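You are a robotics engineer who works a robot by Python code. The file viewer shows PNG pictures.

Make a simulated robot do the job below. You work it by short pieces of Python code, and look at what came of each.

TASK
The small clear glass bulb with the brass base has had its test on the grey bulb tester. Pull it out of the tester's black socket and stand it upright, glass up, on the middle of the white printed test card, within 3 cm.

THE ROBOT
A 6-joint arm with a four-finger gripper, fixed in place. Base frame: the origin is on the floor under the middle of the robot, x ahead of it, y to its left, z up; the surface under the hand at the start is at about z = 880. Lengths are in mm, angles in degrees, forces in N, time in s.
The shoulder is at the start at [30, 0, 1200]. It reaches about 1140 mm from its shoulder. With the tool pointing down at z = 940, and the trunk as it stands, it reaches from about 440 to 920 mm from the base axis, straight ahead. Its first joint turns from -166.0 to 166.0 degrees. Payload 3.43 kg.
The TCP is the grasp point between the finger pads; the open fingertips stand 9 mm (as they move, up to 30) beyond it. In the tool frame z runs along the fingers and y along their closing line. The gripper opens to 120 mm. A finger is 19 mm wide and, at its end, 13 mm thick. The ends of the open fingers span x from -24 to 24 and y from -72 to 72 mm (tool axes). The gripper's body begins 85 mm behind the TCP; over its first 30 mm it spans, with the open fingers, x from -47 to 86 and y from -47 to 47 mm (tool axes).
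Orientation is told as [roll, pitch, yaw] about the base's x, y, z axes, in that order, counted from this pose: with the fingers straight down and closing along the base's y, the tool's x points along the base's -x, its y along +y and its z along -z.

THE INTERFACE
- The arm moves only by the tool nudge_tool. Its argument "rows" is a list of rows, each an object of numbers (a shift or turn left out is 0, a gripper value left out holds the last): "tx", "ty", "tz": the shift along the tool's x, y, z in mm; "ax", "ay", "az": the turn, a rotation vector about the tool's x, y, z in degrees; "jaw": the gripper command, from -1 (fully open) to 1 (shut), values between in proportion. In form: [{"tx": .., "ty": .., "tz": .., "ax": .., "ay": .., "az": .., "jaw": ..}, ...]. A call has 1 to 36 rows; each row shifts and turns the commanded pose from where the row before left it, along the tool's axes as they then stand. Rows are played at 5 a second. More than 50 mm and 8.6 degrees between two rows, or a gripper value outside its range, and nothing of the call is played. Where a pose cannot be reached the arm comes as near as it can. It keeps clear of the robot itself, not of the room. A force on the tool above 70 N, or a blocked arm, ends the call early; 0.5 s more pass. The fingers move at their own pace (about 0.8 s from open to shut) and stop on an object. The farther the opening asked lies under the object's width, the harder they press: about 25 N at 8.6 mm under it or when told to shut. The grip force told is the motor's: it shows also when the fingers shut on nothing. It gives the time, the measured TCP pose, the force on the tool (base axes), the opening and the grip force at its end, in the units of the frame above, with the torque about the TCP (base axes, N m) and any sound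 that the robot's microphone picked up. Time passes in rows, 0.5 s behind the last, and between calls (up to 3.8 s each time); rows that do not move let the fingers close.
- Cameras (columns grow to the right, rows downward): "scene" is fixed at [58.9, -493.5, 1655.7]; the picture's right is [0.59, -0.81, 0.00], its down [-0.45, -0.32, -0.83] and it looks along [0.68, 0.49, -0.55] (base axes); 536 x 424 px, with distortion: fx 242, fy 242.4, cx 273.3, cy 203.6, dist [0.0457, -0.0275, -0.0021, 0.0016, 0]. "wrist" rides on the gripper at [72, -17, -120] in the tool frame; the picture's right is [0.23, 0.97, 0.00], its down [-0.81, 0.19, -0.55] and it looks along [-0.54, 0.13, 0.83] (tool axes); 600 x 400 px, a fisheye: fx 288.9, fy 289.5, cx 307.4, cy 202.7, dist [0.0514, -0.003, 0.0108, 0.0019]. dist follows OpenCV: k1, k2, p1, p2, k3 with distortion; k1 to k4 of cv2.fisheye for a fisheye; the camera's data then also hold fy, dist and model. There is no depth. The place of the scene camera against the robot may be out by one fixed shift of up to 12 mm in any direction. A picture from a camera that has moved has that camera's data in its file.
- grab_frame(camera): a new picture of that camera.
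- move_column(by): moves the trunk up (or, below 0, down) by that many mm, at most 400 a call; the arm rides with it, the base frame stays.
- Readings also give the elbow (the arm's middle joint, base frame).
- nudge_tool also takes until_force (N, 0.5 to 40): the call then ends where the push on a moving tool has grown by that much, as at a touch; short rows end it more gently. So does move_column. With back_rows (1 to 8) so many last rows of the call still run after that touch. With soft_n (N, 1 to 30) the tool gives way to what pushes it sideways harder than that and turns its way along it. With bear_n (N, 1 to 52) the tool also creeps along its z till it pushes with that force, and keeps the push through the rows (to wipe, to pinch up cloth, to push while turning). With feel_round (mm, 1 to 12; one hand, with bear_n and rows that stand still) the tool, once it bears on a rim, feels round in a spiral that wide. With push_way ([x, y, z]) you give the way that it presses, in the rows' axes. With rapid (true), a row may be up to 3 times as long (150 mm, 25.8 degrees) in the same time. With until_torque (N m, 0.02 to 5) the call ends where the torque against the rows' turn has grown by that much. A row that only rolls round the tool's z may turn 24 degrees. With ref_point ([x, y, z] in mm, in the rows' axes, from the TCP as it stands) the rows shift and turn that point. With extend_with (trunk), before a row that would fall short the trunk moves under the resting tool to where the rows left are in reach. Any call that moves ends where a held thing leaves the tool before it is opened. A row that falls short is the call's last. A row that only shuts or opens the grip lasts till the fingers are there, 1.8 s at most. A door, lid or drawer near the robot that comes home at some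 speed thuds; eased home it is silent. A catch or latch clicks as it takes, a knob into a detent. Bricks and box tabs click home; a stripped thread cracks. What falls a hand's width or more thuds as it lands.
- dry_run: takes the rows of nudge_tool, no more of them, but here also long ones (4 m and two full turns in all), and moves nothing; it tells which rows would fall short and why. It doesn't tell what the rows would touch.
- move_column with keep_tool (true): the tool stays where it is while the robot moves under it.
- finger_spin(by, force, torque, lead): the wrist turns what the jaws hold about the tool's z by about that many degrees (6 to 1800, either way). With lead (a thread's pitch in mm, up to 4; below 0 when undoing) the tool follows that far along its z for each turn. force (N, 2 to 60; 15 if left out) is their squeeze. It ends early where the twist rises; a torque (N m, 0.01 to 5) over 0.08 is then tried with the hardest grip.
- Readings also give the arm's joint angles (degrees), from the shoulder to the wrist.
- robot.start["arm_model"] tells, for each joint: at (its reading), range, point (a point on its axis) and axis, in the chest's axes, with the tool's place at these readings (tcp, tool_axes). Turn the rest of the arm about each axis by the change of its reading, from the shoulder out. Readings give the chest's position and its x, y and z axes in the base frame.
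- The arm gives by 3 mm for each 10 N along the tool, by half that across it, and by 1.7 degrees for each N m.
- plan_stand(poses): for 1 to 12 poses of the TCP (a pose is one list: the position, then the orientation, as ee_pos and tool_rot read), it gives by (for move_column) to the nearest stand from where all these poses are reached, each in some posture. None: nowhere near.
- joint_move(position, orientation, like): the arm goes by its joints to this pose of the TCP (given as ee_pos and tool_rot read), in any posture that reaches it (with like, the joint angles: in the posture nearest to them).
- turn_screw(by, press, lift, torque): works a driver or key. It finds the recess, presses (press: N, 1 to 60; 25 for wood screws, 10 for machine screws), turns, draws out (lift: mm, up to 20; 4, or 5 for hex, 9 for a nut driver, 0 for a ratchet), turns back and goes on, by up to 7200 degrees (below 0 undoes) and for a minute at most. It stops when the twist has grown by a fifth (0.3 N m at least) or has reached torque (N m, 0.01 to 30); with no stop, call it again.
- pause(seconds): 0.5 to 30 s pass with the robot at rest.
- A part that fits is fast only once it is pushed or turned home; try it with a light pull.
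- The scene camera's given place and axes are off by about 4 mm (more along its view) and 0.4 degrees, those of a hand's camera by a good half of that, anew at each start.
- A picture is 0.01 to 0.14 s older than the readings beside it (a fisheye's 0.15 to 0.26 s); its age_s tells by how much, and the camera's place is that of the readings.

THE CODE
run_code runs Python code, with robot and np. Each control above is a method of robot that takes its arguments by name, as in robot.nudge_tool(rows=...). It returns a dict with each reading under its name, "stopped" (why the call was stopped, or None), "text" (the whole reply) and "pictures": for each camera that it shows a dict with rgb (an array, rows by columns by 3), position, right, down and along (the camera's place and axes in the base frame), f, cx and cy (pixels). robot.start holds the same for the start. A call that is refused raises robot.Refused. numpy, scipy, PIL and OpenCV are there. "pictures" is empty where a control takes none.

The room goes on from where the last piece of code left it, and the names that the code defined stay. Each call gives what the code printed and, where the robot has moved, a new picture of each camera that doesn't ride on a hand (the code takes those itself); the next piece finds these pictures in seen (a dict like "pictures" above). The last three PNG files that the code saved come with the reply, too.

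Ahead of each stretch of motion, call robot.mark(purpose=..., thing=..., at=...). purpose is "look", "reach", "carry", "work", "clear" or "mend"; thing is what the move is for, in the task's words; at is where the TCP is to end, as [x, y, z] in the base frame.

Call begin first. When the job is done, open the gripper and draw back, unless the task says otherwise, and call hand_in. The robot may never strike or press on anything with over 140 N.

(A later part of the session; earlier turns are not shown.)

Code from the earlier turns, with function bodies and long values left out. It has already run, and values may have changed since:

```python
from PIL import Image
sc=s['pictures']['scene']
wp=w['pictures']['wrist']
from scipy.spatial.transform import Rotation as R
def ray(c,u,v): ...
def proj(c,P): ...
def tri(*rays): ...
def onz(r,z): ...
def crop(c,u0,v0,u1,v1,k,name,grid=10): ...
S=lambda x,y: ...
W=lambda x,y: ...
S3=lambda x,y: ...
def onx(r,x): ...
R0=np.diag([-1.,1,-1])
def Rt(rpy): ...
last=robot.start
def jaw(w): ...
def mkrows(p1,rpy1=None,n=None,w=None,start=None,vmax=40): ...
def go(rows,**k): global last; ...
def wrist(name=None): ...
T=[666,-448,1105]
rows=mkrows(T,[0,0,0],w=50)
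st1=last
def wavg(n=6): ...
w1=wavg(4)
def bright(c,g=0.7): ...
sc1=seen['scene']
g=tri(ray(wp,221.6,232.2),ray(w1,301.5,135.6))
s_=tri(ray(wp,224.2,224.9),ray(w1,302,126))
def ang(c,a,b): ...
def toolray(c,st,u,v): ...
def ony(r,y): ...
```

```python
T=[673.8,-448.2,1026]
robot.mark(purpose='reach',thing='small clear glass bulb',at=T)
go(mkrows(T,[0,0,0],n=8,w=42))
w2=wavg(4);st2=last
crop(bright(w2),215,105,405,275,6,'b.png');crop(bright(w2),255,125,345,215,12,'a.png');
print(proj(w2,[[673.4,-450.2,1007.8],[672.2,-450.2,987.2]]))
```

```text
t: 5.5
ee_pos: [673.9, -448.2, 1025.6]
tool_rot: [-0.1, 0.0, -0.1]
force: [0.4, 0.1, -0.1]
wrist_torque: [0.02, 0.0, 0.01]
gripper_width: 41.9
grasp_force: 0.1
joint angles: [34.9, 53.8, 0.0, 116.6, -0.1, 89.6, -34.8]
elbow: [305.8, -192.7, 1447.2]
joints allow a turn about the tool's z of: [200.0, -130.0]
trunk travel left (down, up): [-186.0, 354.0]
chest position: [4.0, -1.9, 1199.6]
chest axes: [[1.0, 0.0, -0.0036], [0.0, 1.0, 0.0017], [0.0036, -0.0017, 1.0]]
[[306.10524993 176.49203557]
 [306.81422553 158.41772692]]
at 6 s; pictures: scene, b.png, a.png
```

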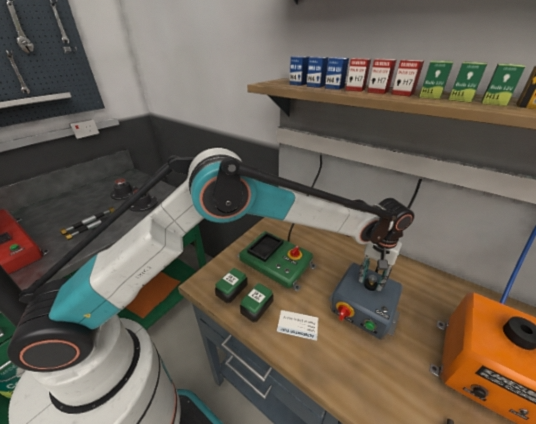

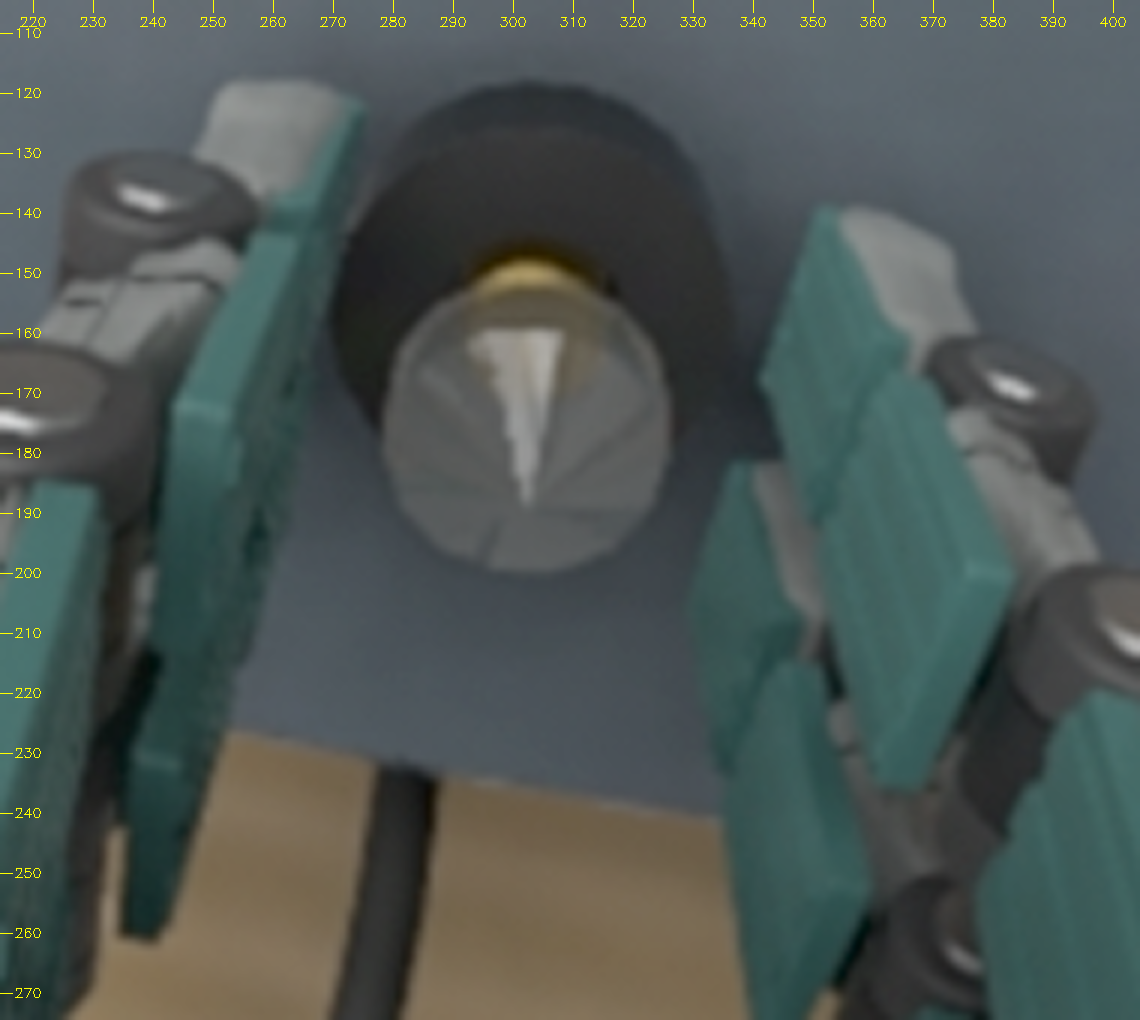

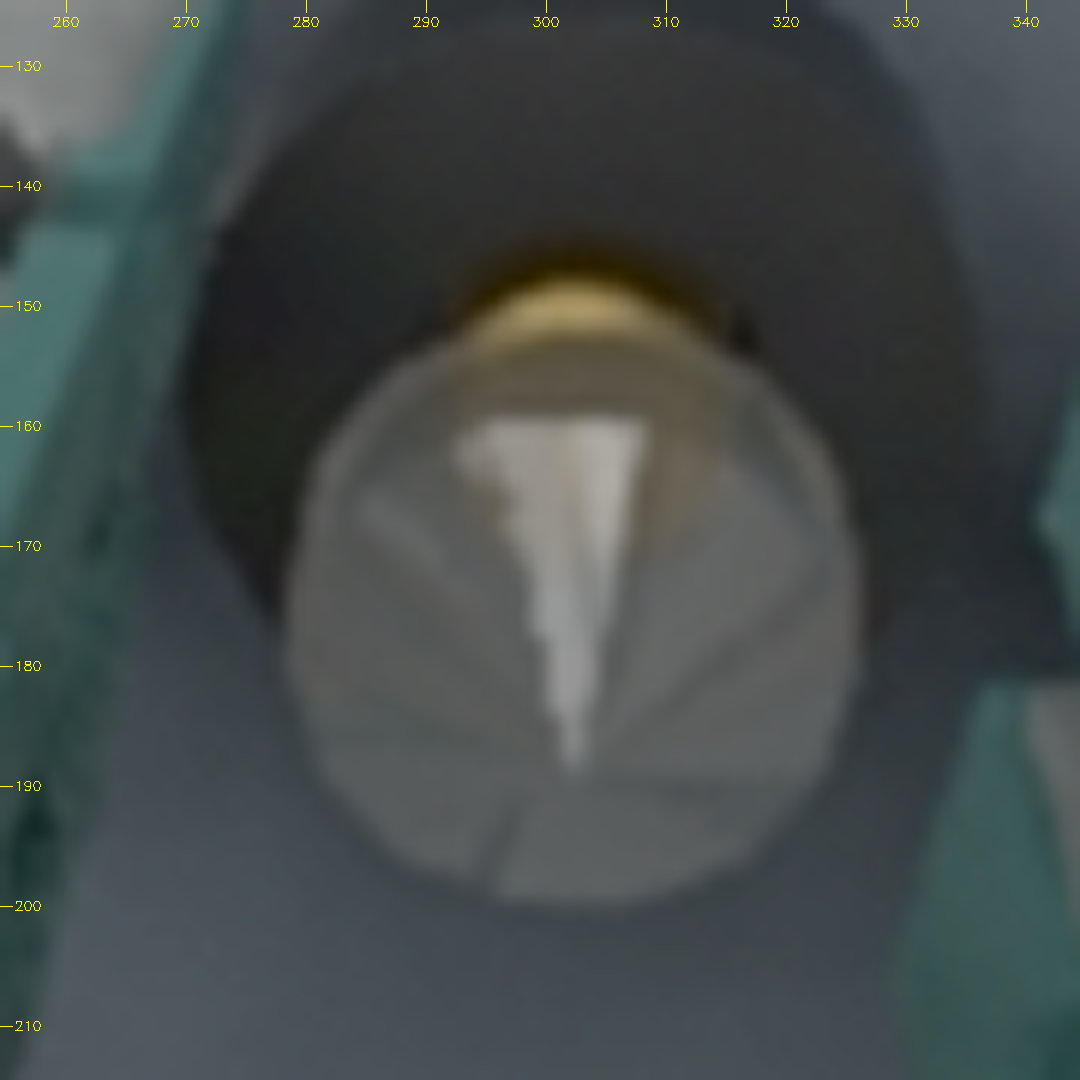

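```python
g=tri(ray(wp,221.6,232.2),ray(w1,301.5,135.6),ray(w2,302.3,176));print('glass',g)
print('sock',tri(ray(wp,224.2,224.9),ray(w1,302,126),ray(w2,303.3,157.5)))
a1=ang(w1,(285,135.6),(318,135.6));a2=ang(w2,(278,176),(326.6,176))
print(a1*np.linalg.norm(g[0]-w1['position']),a2*np.linalg.norm(g[0]-w2['position']))
r=toolray(w2,st2,302.3,176)
print([onz(r,z) for z in (14,16,18,20)])
for x in (22,23,24): print(x,onx(toolray(w2,st2,275.3,122),x),onx(toolray(w2,st2,350.5,139.3),x))
for y in (18,19,20):
    print(y,[ony(toolray(w2,st2,*p),y) for p in [(350.5,139.3),(341,167.5),(336.3,181.5),(329,206),(349.5,192),(334.5,233)]])
```

```text
glass (array([ 674.3, -450.9, 1006.3]), [0.1, 1.2, 1.2])
sock (array([ 672.9, -450.9,  985.9]), [0.4, 1.1, 1.3])
26.61674214106309 26.48490539812804
[array([ 2.3, -4.4, 14. ]), array([ 1.3, -4.2, 16. ]), array([ 0.2, -4. , 18. ]), array([-0.9, -3.8, 20. ])]
22 [ 22.  -24.3  32.1] [22.  18.4 31.8]
23 [ 23.  -24.2  29.1] [23.  17.6 28.8]
24 [ 24.  -24.1  26.1] [24.  16.9 25.8]
18 [array([22.5, 18. , 30.3]), array([ 4.1, 18. , 31. ]), array([-5.6, 18. , 31.2]), array([-22.4,  18. ,  29. ]), array([ 7.4, 18. , -1.5]), array([-18.4,  18. ,  -1.9])]
19 [array([21.1, 19. , 34.4]), array([ 2.2, 19. , 35.1]), array([-7.8, 19. , 35.3]), array([-25. ,  19. ,  33.1]), array([ 5.6, 19. ,  1.8]), array([-20.9,  19. ,   1.3])]
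20 [array([19.7, 20. , 38.5]), array([ 0.3, 20. , 39.3]), array([-10. ,  20. ,  39.5]), array([-27.6,  20. ,  37.2]), array([ 3.7, 20. ,  5. ]), array([-23.5,  20. ,   4.6])]
at 6 s; pictures: none, as the robot has not moved
```

```python
robot.mark(purpose='reach',thing='small clear glass bulb',at=[674,-448.8,1024.2])
go([dict(ty=-0.6,tz=1.4,jaw=jaw(34)),dict(jaw=jaw(28)),dict(jaw=jaw(23)),dict(jaw=jaw(17)),dict(),dict()])
w3=wavg(4);st3=last
crop(bright(w3),215,105,405,275,6,'b.png');
```

```text
t: 7.1
ee_pos: [673.3, -450.4, 1025.0]
tool_rot: [-0.1, -0.1, 0.0]
force: [-0.7, -0.2, 3.0]
mean force: [-0.8, -0.36, 2.36]
wrist_torque: [-0.05, 0.01, -0.01]
gripper_width: 23.4
grasp_force: 15.8
joint angles: [35.0, 54.2, 0.0, 116.5, 0.0, 89.8, -35.0]
elbow: [305.6, -193.2, 1441.1]
joints allow a turn about the tool's z of: [200.0, -130.0]
trunk travel left (down, up): [-186.0, 354.0]
chest position: [3.6, -1.6, 1199.6]
chest axes: [[1.0, 0.0, -0.0032], [0.0, 1.0, 0.0015], [0.0032, -0.0015, 1.0]]
at 7 s; pictures: scene, b.png
```

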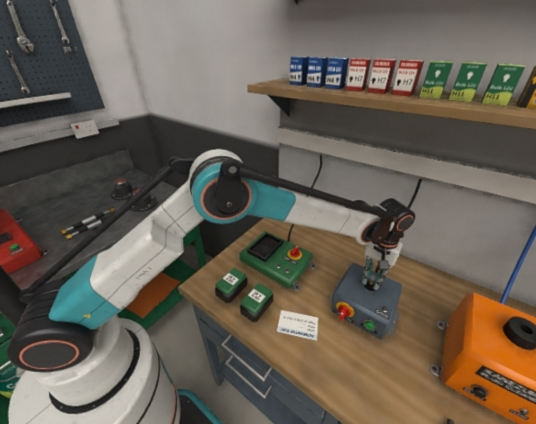

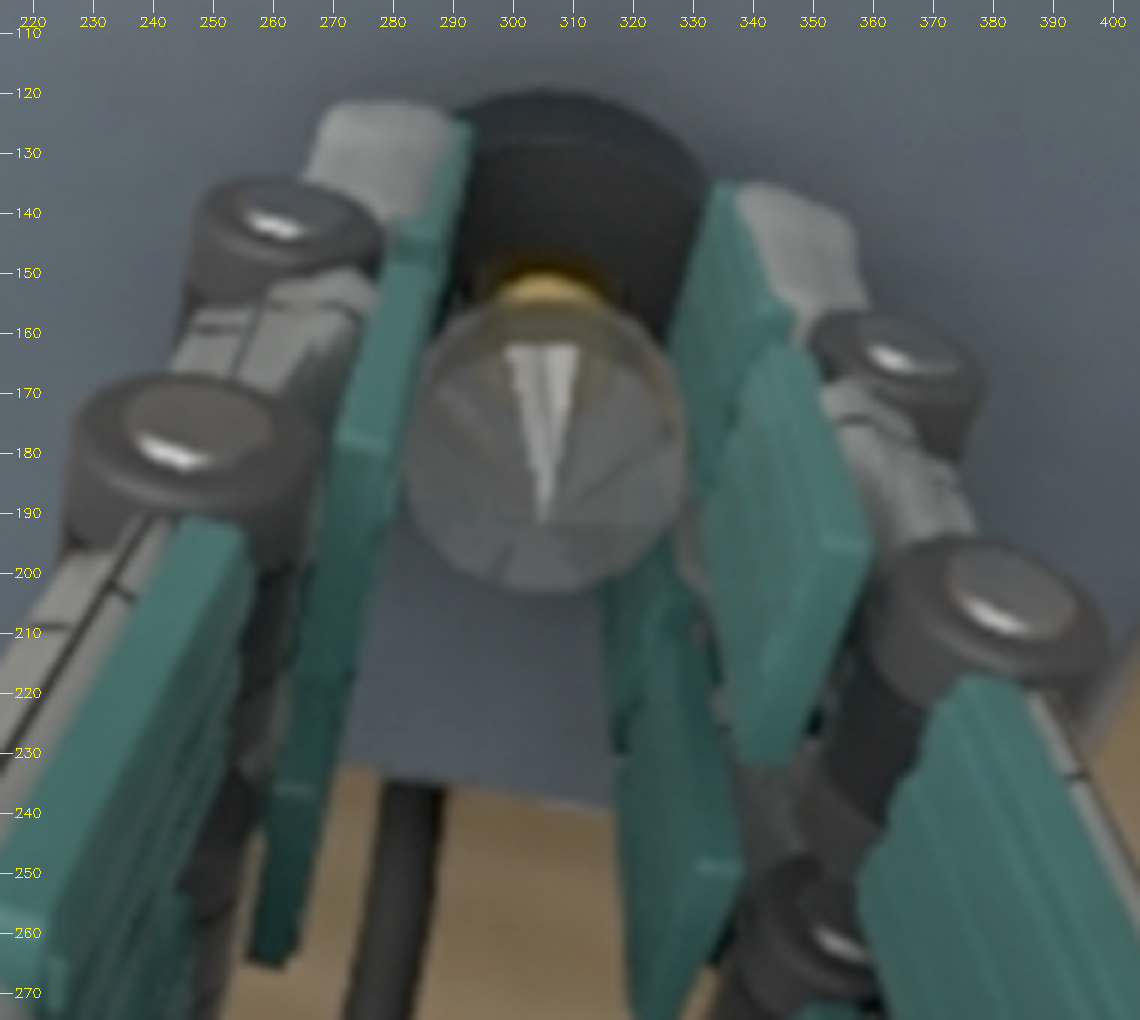

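```python
robot.mark(purpose='work',thing='small clear glass bulb',at=[673.3,-450.4,1065])
go([dict(tz=-d) for d in (1,2,2,3,3,4,5,5,5,5,5)],until_force=25)
w4=wavg(4);st4=last
crop(bright(w4),215,85,405,255,6,'b.png');
def savg(n=6):
    ps=[robot.grab_frame(camera='scene')['pictures']['scene'] for _ in range(n)];p=dict(ps[-1]);p['rgb']=np.mean([q['rgb'] for q in ps],0).astype(np.uint8);return p
s4=savg(4);crop(bright(s4),345,235,410,300,16,'c.png');
```

```text
t: 9.8
ee_pos: [673.5, -449.5, 1064.8]
tool_rot: [0.0, -0.1, 0.0]
force: [-0.2, 0.4, 0.1]
wrist_torque: [0.01, -0.01, 0.0]
gripper_width: 23.4
grasp_force: 15.7
joint angles: [35.1, 51.5, 0.0, 112.6, 0.1, 89.8, -35.0]
elbow: [295.3, -186.5, 1457.3]
joints allow a turn about the tool's z of: [200.0, -130.0]
trunk travel left (down, up): [-186.0, 354.0]
chest position: [4.1, -1.8, 1199.6]
chest axes: [[1.0, 0.0, -0.0036], [0.0, 1.0, 0.0017], [0.0036, -0.0017, 1.0]]
at 10 s; pictures: scene, b.png, c.png
```

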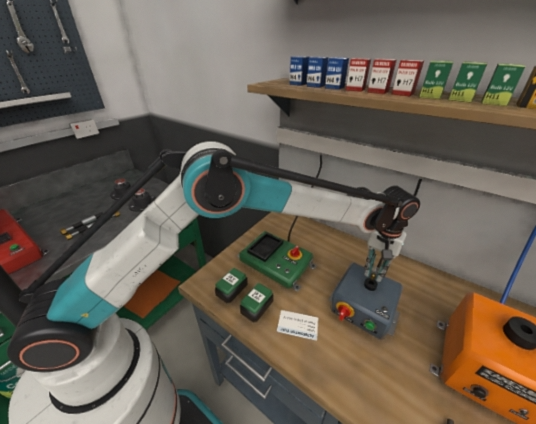

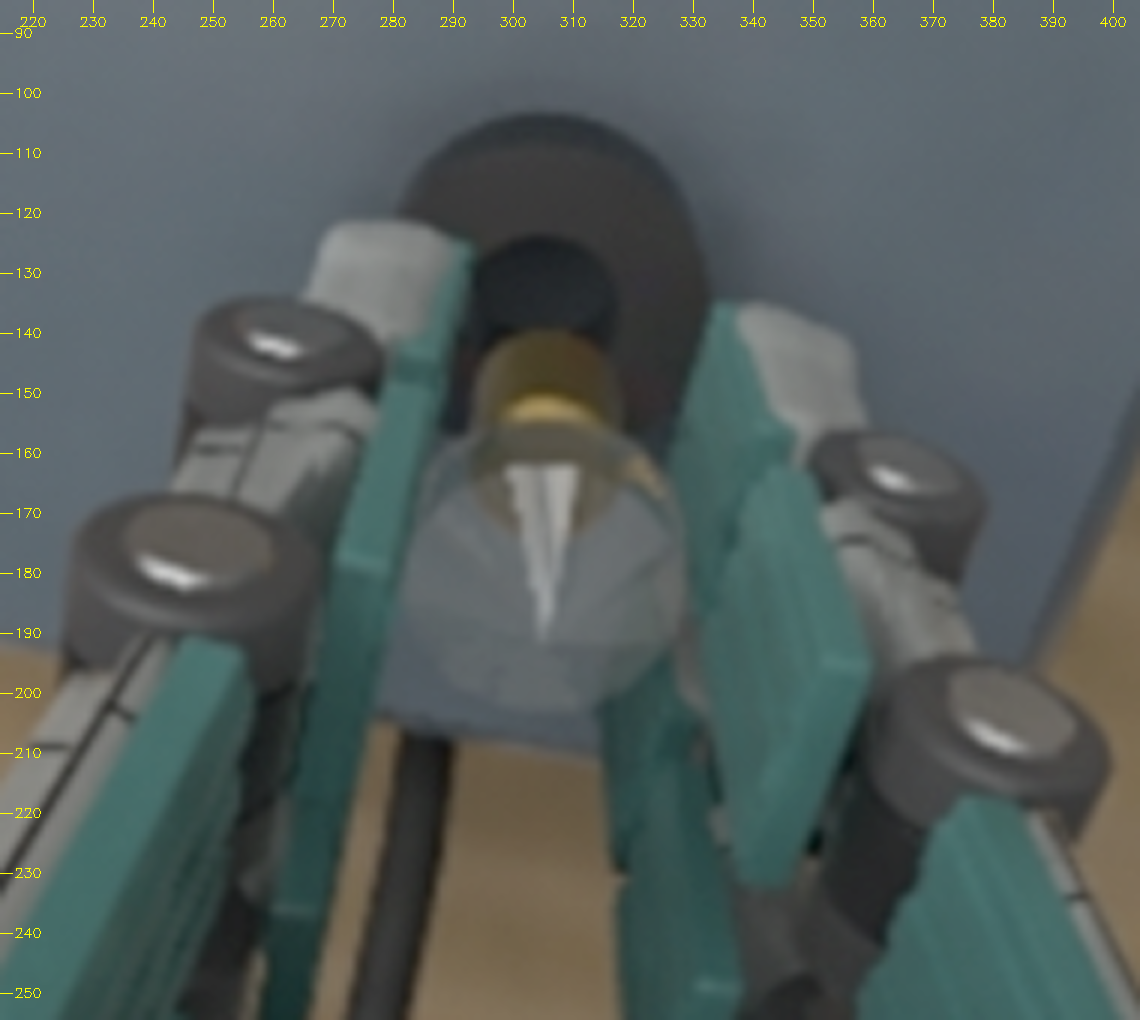

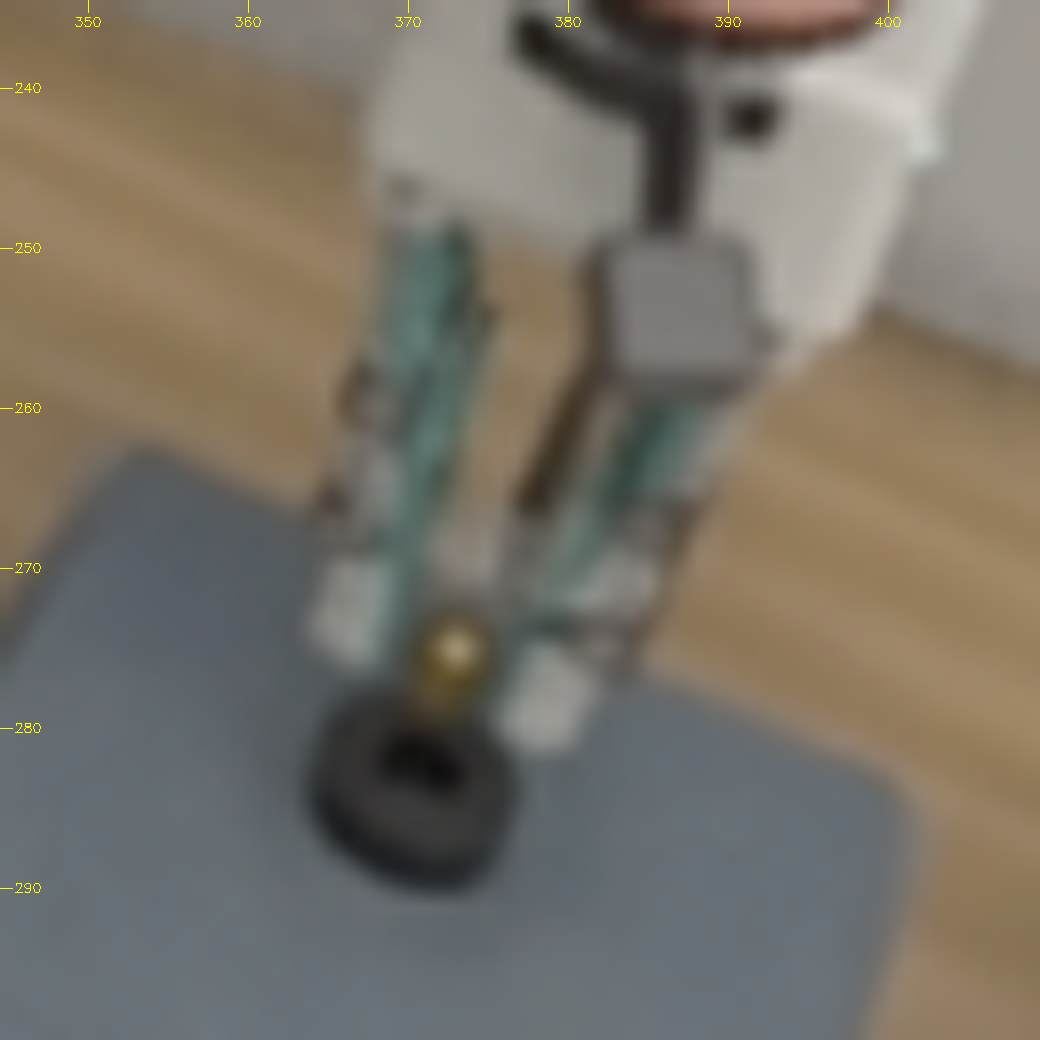

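```python
bz=onx(toolray(w4,st4,305.5,139.3),7.0);print('base bottom in tool',bz)
P0=np.array(last['ee_pos']);P3=np.array([468.5,-296.5,880+bz[2]+13])
P1=np.array([570,-373,1072.]);P2=np.array([468.5,-296.5,1075.])
n=14;t=np.linspace(0,1,n+1);s=(3*t**2-2*t**3)[:,None]
B=(1-s)**3*P0+3*s*(1-s)**2*P1+3*s*s*(1-s)*P2+s**3*P3
A=Rt(last['tool_rot'])
rows=[dict(zip(('tx','ty','tz'),map(float,A.T@d))) for d in np.diff(B,axis=0)]
print(B.round(0));dr=robot.dry_run(rows=rows)['text'];print(dr)
if 45<bz[2]<60 and 'every row' in dr:
    robot.mark(purpose='carry',thing='small clear glass bulb',at=P3.tolist())
    go(rows)
    w5=wavg(4);st5=last
    Image.fromarray(w5['rgb']).resize((1500,1000),Image.LANCZOS).save('w5.png')
    crop(bright(w5),215,85,405,255,6,'b.png');
```

```text
base bottom in tool [ 7.  -3.8 55.1]
[[ 674. -450. 1065.]
 [ 669. -446. 1065.]
 [ 656. -437. 1066.]
 [ 637. -423. 1067.]
 [ 613. -405. 1068.]
 [ 586. -384. 1067.]
 [ 558. -364. 1064.]
 [ 532. -344. 1057.]
 [ 510. -327. 1045.]
 [ 492. -314. 1029.]
 [ 480. -305. 1009.]
 [ 473. -300.  988.]
 [ 469. -297.  968.]
 [ 469. -297.  954.]
 [ 468. -296.  948.]]
every row is in reach
t: 13.0
ee_pos: [467.8, -296.8, 948.2]
tool_rot: [-0.1, -0.1, 0.0]
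force: [0.7, -0.5, 0.6]
wrist_torque: [0.0, 0.0, 0.01]
gripper_width: 23.4
grasp_force: 15.3
joint angles: [34.2, 36.8, 0.0, 152.6, 0.1, 89.8, -34.2]
elbow: [236.1, -140.6, 1532.8]
joints allow a turn about the tool's z of: [200.0, -130.0]
trunk travel left (down, up): [-186.0, 354.0]
chest position: [2.9, -1.6, 1197.7]
chest axes: [[1.0, 0.0, -0.0026], [0.0, 1.0, 0.0009], [0.0026, -0.0009, 1.0]]
at 13 s; pictures: scene, w5.png, b.png
```

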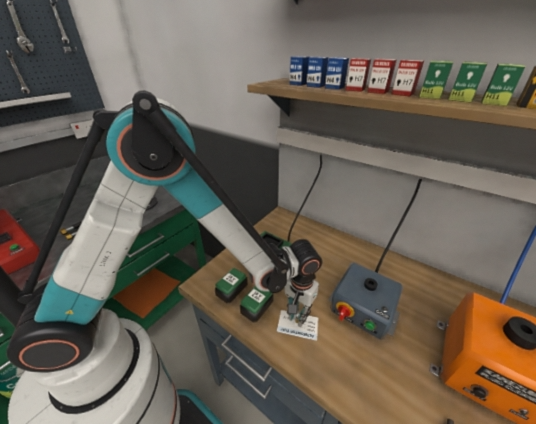

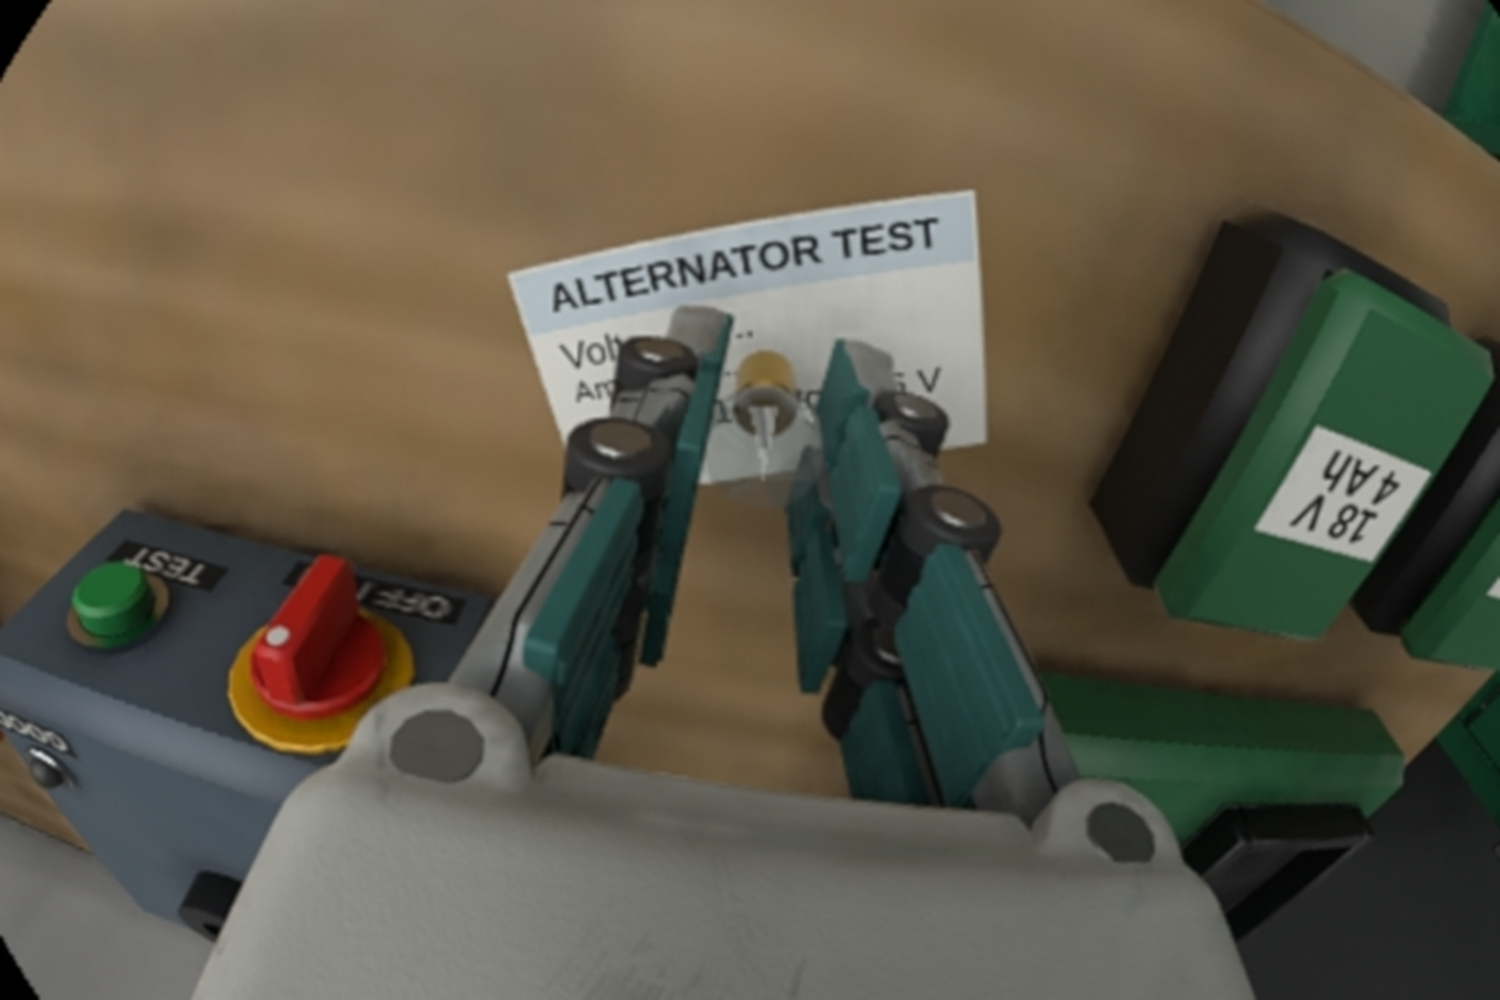

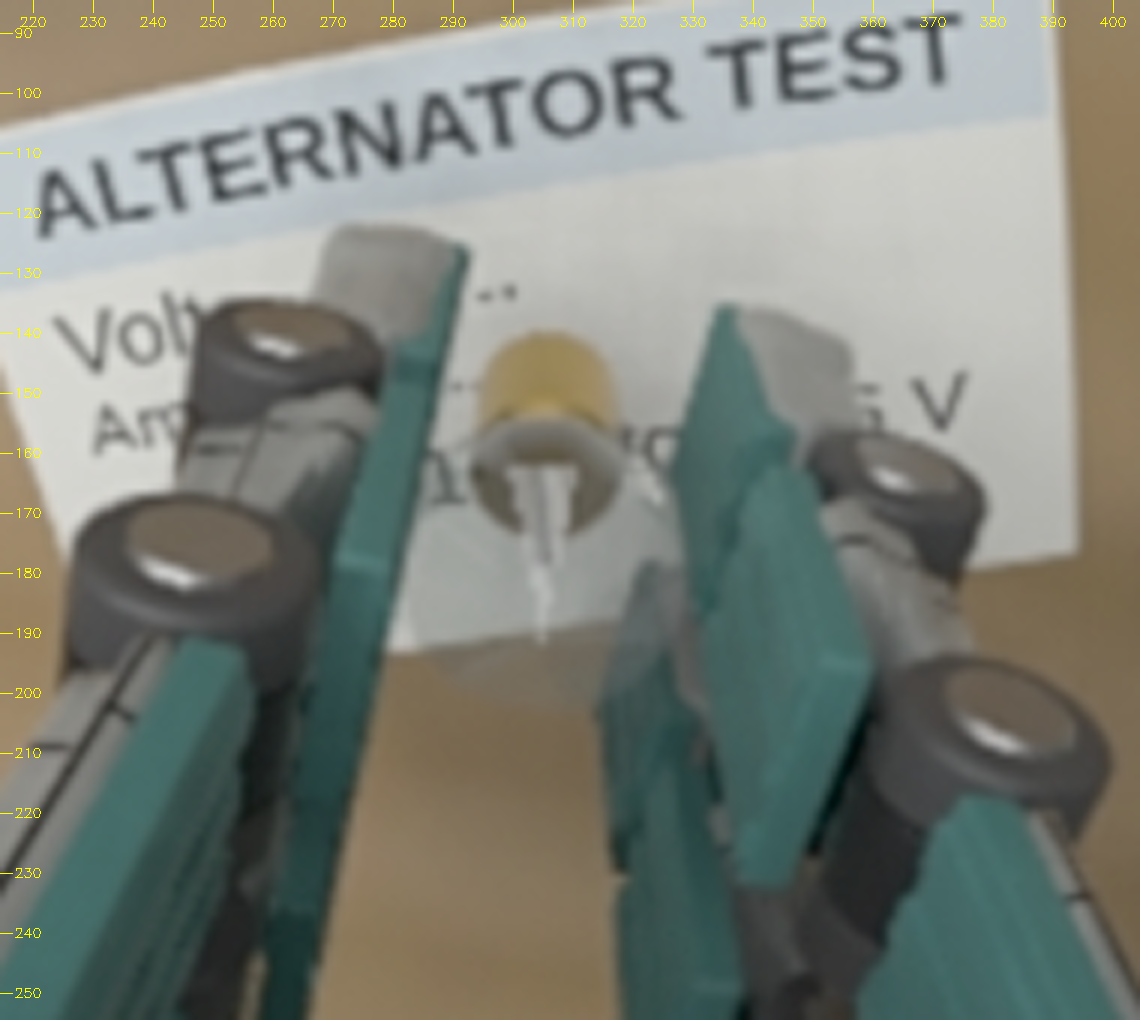

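```python
c1=tri(ray(wp,*W(907,338)),ray(w1,*W(1292,25)),ray(w5,*W(987,442)));print(c1)
cs=[onz(ray(w5,*W(*p)),880) for p in [(987,442),(508,273),(975,190)]];print(cs);cc=(cs[0]+cs[1])/2;print('centre',cc)
robot.mark(purpose='carry',thing='small clear glass bulb',at=[467.8,-296.8,934])
go([dict(tz=d) for d in [2,2.5,2,1.5]+[0.8]*18],until_force=2.5)
w6=wavg(4);st6=last
crop(bright(w6),215,85,405,255,6,'b.png');
```

```text
(array([ 479. , -225.1,  879. ]), [1.0, 1.2, 1.3])
[array([ 479. , -226.8,  880. ]), array([ 459.3, -371.4,  880. ]), array([ 410.2, -256.2,  880. ])]
centre [ 469.15 -299.1   880.  ]
t: 18.1
ee_pos: [467.4, -295.1, 926.4]
tool_rot: [-0.1, -0.1, 0.0]
force: [-0.6, 0.3, 1.6]
wrist_torque: [0.01, -0.01, -0.02]
gripper_width: 23.4
grasp_force: 15.3
joint angles: [34.2, 39.7, 0.0, 155.2, 0.1, 89.9, -34.1]
elbow: [247.2, -147.8, 1520.6]
joints allow a turn about the tool's z of: [200.0, -130.0]
trunk travel left (down, up): [-186.0, 354.0]
chest position: [2.7, -1.5, 1197.7]
chest axes: [[1.0, 0.0, -0.0025], [0.0, 1.0, 0.0009], [0.0025, -0.0009, 1.0]]
stopped in row 22: the force on the tool changed by as much as was asked; the commanded pose now lies on the row's line, as far along as the tool got
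at 18 s; pictures: scene, b.png
```

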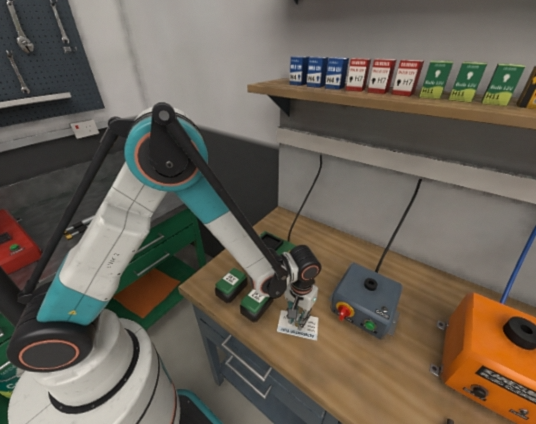

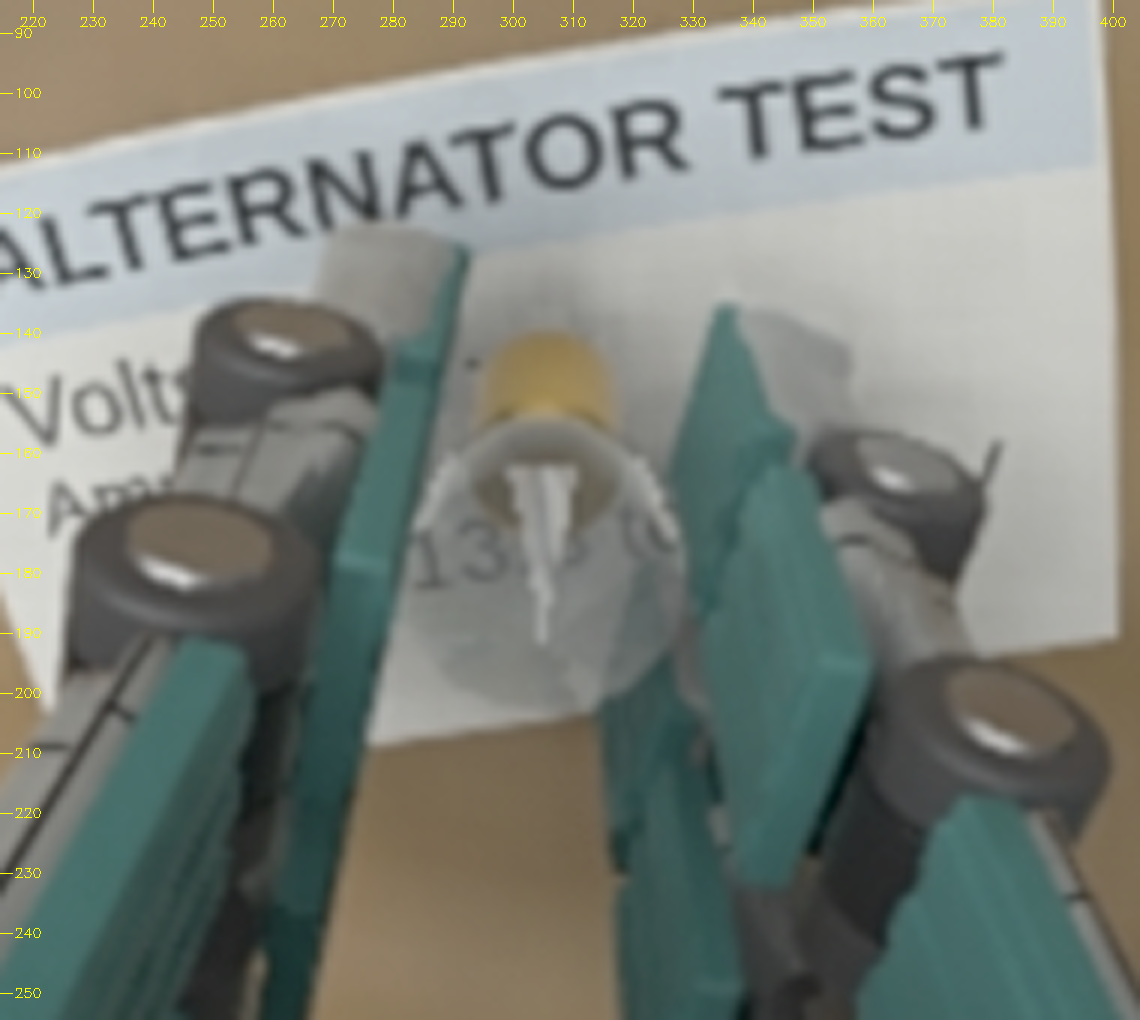

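```python
r=robot.pause(seconds=0.8);print(r['text'])
print(tri(ray(w5,394.3,176.6),ray(w6,401,190.5)),onz(ray(w6,401,190.5),880),onz(ray(w5,394.3,176.6),880))
ims=[crop(bright(w),275,130,335,210,6,'a.png') for w in (w2,w3,w4,w6)]
Image.fromarray(np.hstack(ims)).save('a.png')
s6=savg(4);crop(s6,268,290,328,345,16,'c.png');
```

```text
t: 18.9
ee_pos: [467.4, -295.1, 926.4]
tool_rot: [-0.1, -0.1, 0.0]
force: [0.6, -0.7, 1.5]
mean force: [-0.2, -0.08, 1.67]
wrist_torque: [0.0, 0.01, 0.01]
gripper_width: 23.4
grasp_force: 15.2
joint angles: [34.2, 39.7, 0.0, 155.2, 0.1, 89.9, -34.1]
elbow: [247.2, -147.8, 1520.6]
trunk travel left (down, up): [-186.0, 354.0]
chest position: [2.8, -1.5, 1197.7]
chest axes: [[1.0, 0.0, -0.0025], [0.0, 1.0, 0.0009], [0.0025, -0.0009, 1.0]]
(array([ 476.2, -230.9,  888. ]), [0.6, 0.6]) [ 480.6 -227.2  880. ] [ 479.3 -226.7  880. ]
at 19 s; pictures: scene, a.png, c.png
```

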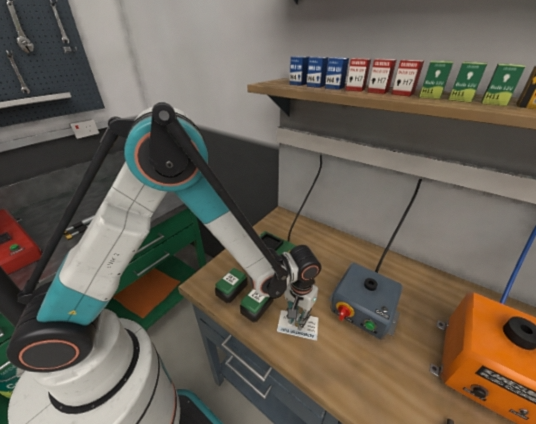

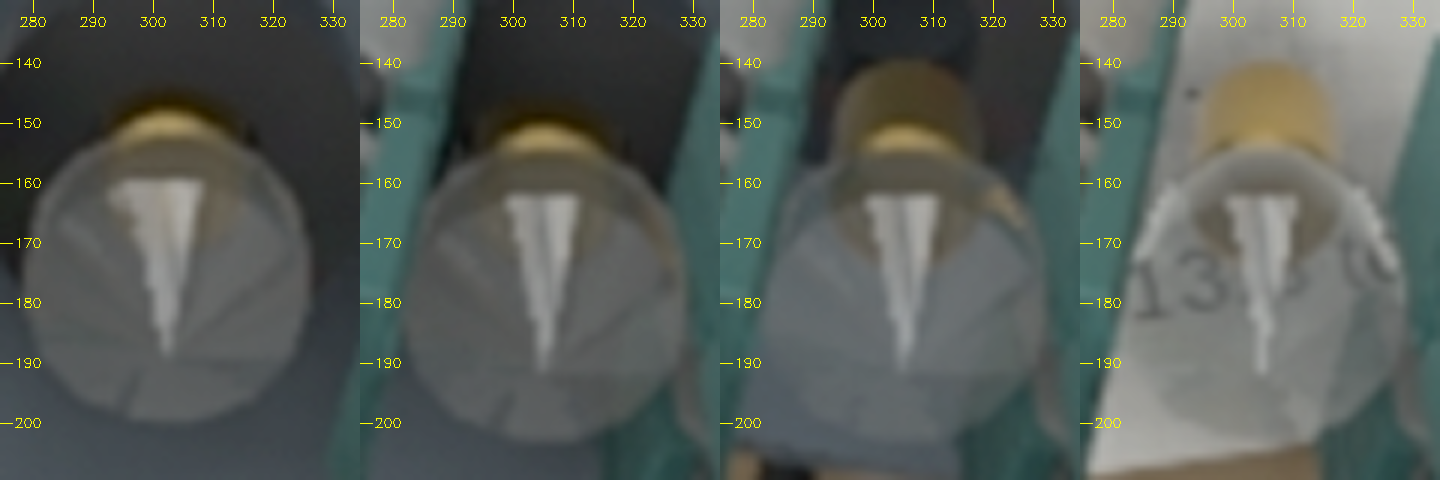

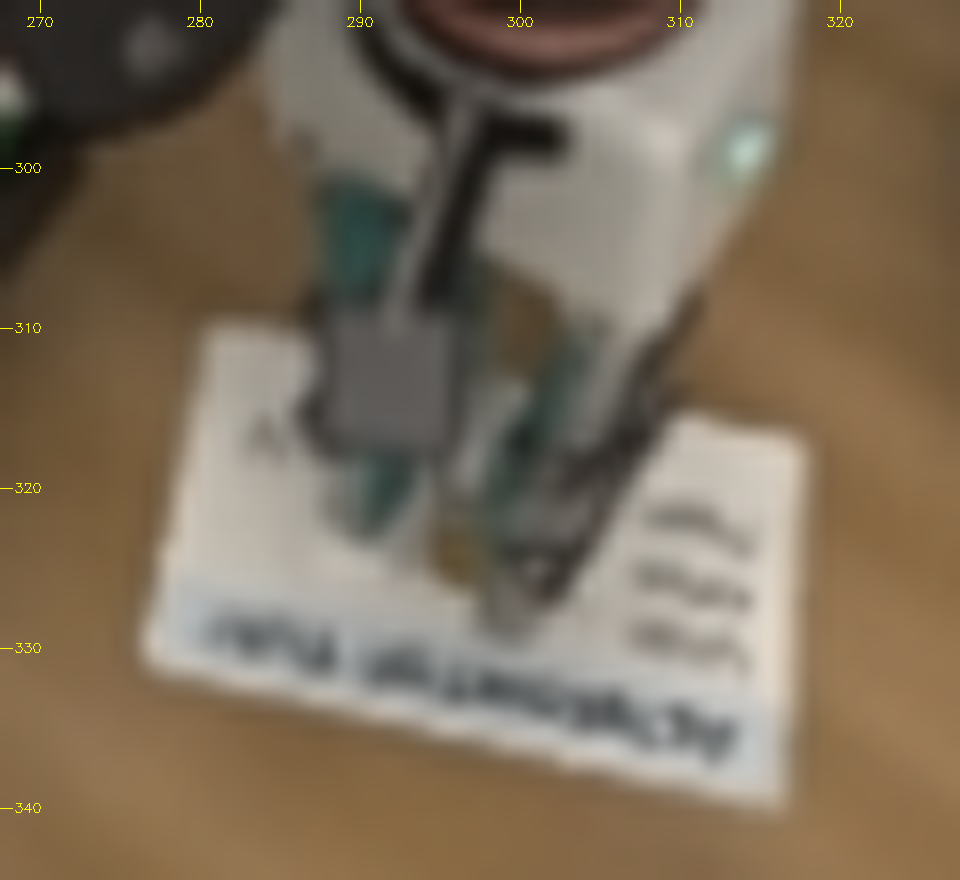

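```python
robot.mark(purpose='clear',thing='small clear glass bulb',at=[467.4,-295.1,926.4])
go([dict(jaw=jaw(w)) for w in (21,24.5,28,33,41,52)])
w7=wavg(4);st7=last
crop(bright(w7),215,85,405,255,6,'b.png');
```

```text
t: 20.8
ee_pos: [467.5, -295.5, 926.5]
tool_rot: [-0.1, 0.0, 0.0]
force: [0.0, 0.6, -0.2]
mean force: [0.15, 0.0, 0.27]
wrist_torque: [0.0, -0.01, -0.01]
gripper_width: 51.3
grasp_force: 0.0
joint angles: [34.2, 39.7, 0.0, 155.1, 0.0, 89.9, -34.1]
elbow: [247.2, -147.8, 1520.6]
joints allow a turn about the tool's z of: [200.0, -130.0]
trunk travel left (down, up): [-186.0, 354.0]
chest position: [2.9, -1.6, 1197.7]
chest axes: [[1.0, 0.0, -0.0026], [0.0, 1.0, 0.0009], [0.0026, -0.0009, 1.0]]
at 21 s; pictures: scene, b.png
```

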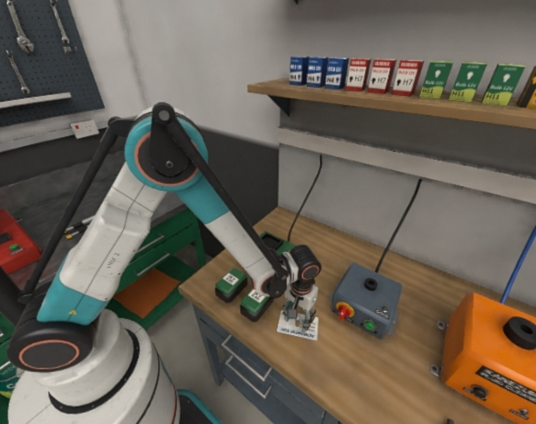

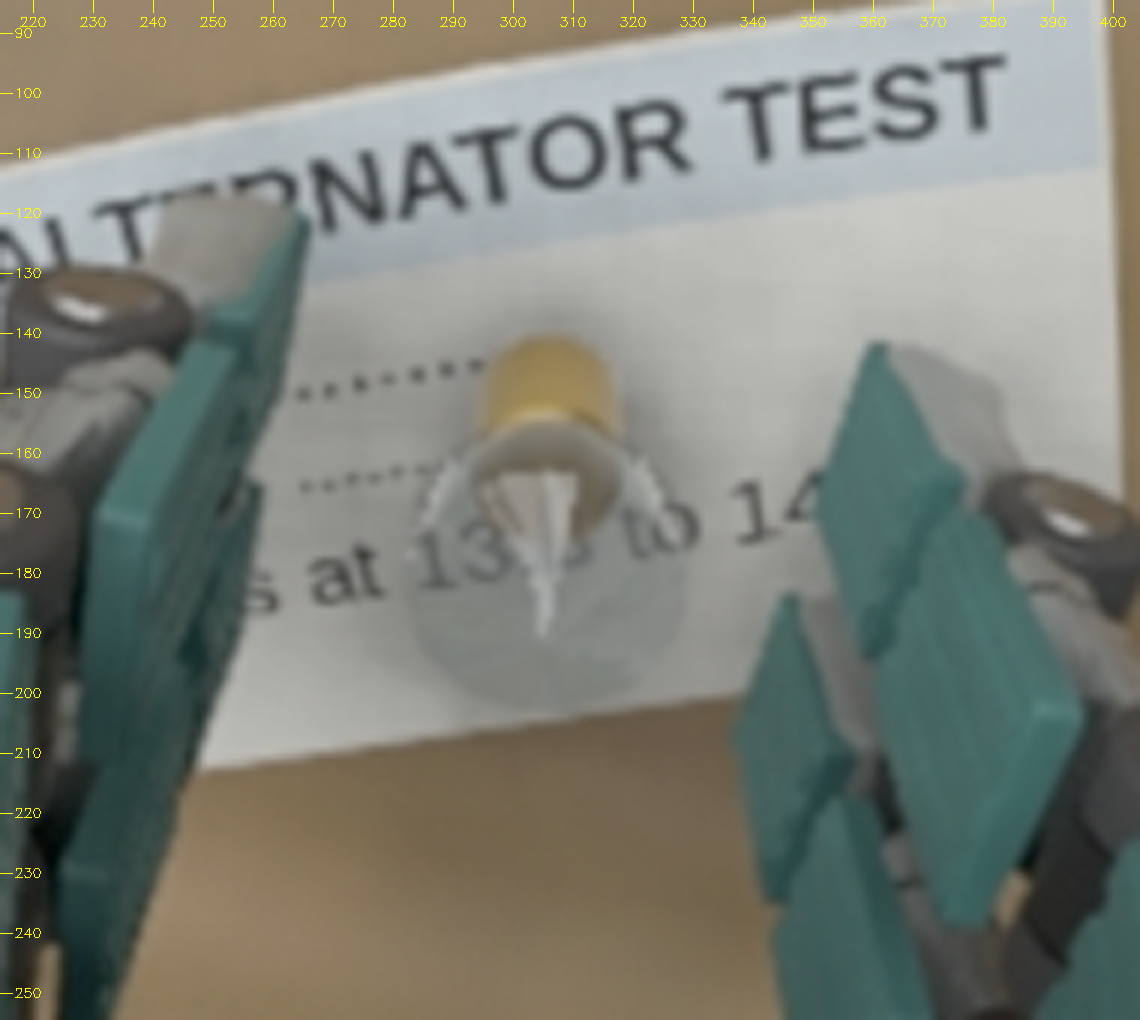

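```python
T=[467.5,-295.5,1075]
robot.mark(purpose='clear',thing='small clear glass bulb',at=T)
go(mkrows(T,None,n=8,w=120))
w8=wavg(4);Image.fromarray(w8['rgb']).resize((1500,1000),Image.LANCZOS).save('w8.png')
s8=savg(4);crop(s8,250,230,430,370,8,'c.png',grid=20);
print('bulb base front edge',onz(ray(w7,306,140.3),880),'card centre',cc)
```

```text
t: 22.9
ee_pos: [466.2, -297.3, 1076.1]
tool_rot: [0.1, -0.3, 0.0]
force: [0.1, -0.1, -0.9]
wrist_torque: [0.03, -0.04, 0.01]
gripper_width: 119.3
grasp_force: 0.0
joint angles: [34.3, 21.1, 0.0, 134.2, 0.2, 89.7, -34.3]
elbow: [154.2, -84.6, 1588.0]
joints allow a turn about the tool's z of: [200.0, -130.0]
trunk travel left (down, up): [-186.0, 354.0]
chest position: [2.6, -1.4, 1197.7]
chest axes: [[1.0, 0.0, -0.0023], [0.0, 1.0, 0.0008], [0.0023, -0.0008, 1.0]]
bulb base front edge [ 461.1 -299.6  880. ] card centre [ 469.15 -299.1   880.  ]
at 23 s; pictures: scene, w8.png, c.png
```

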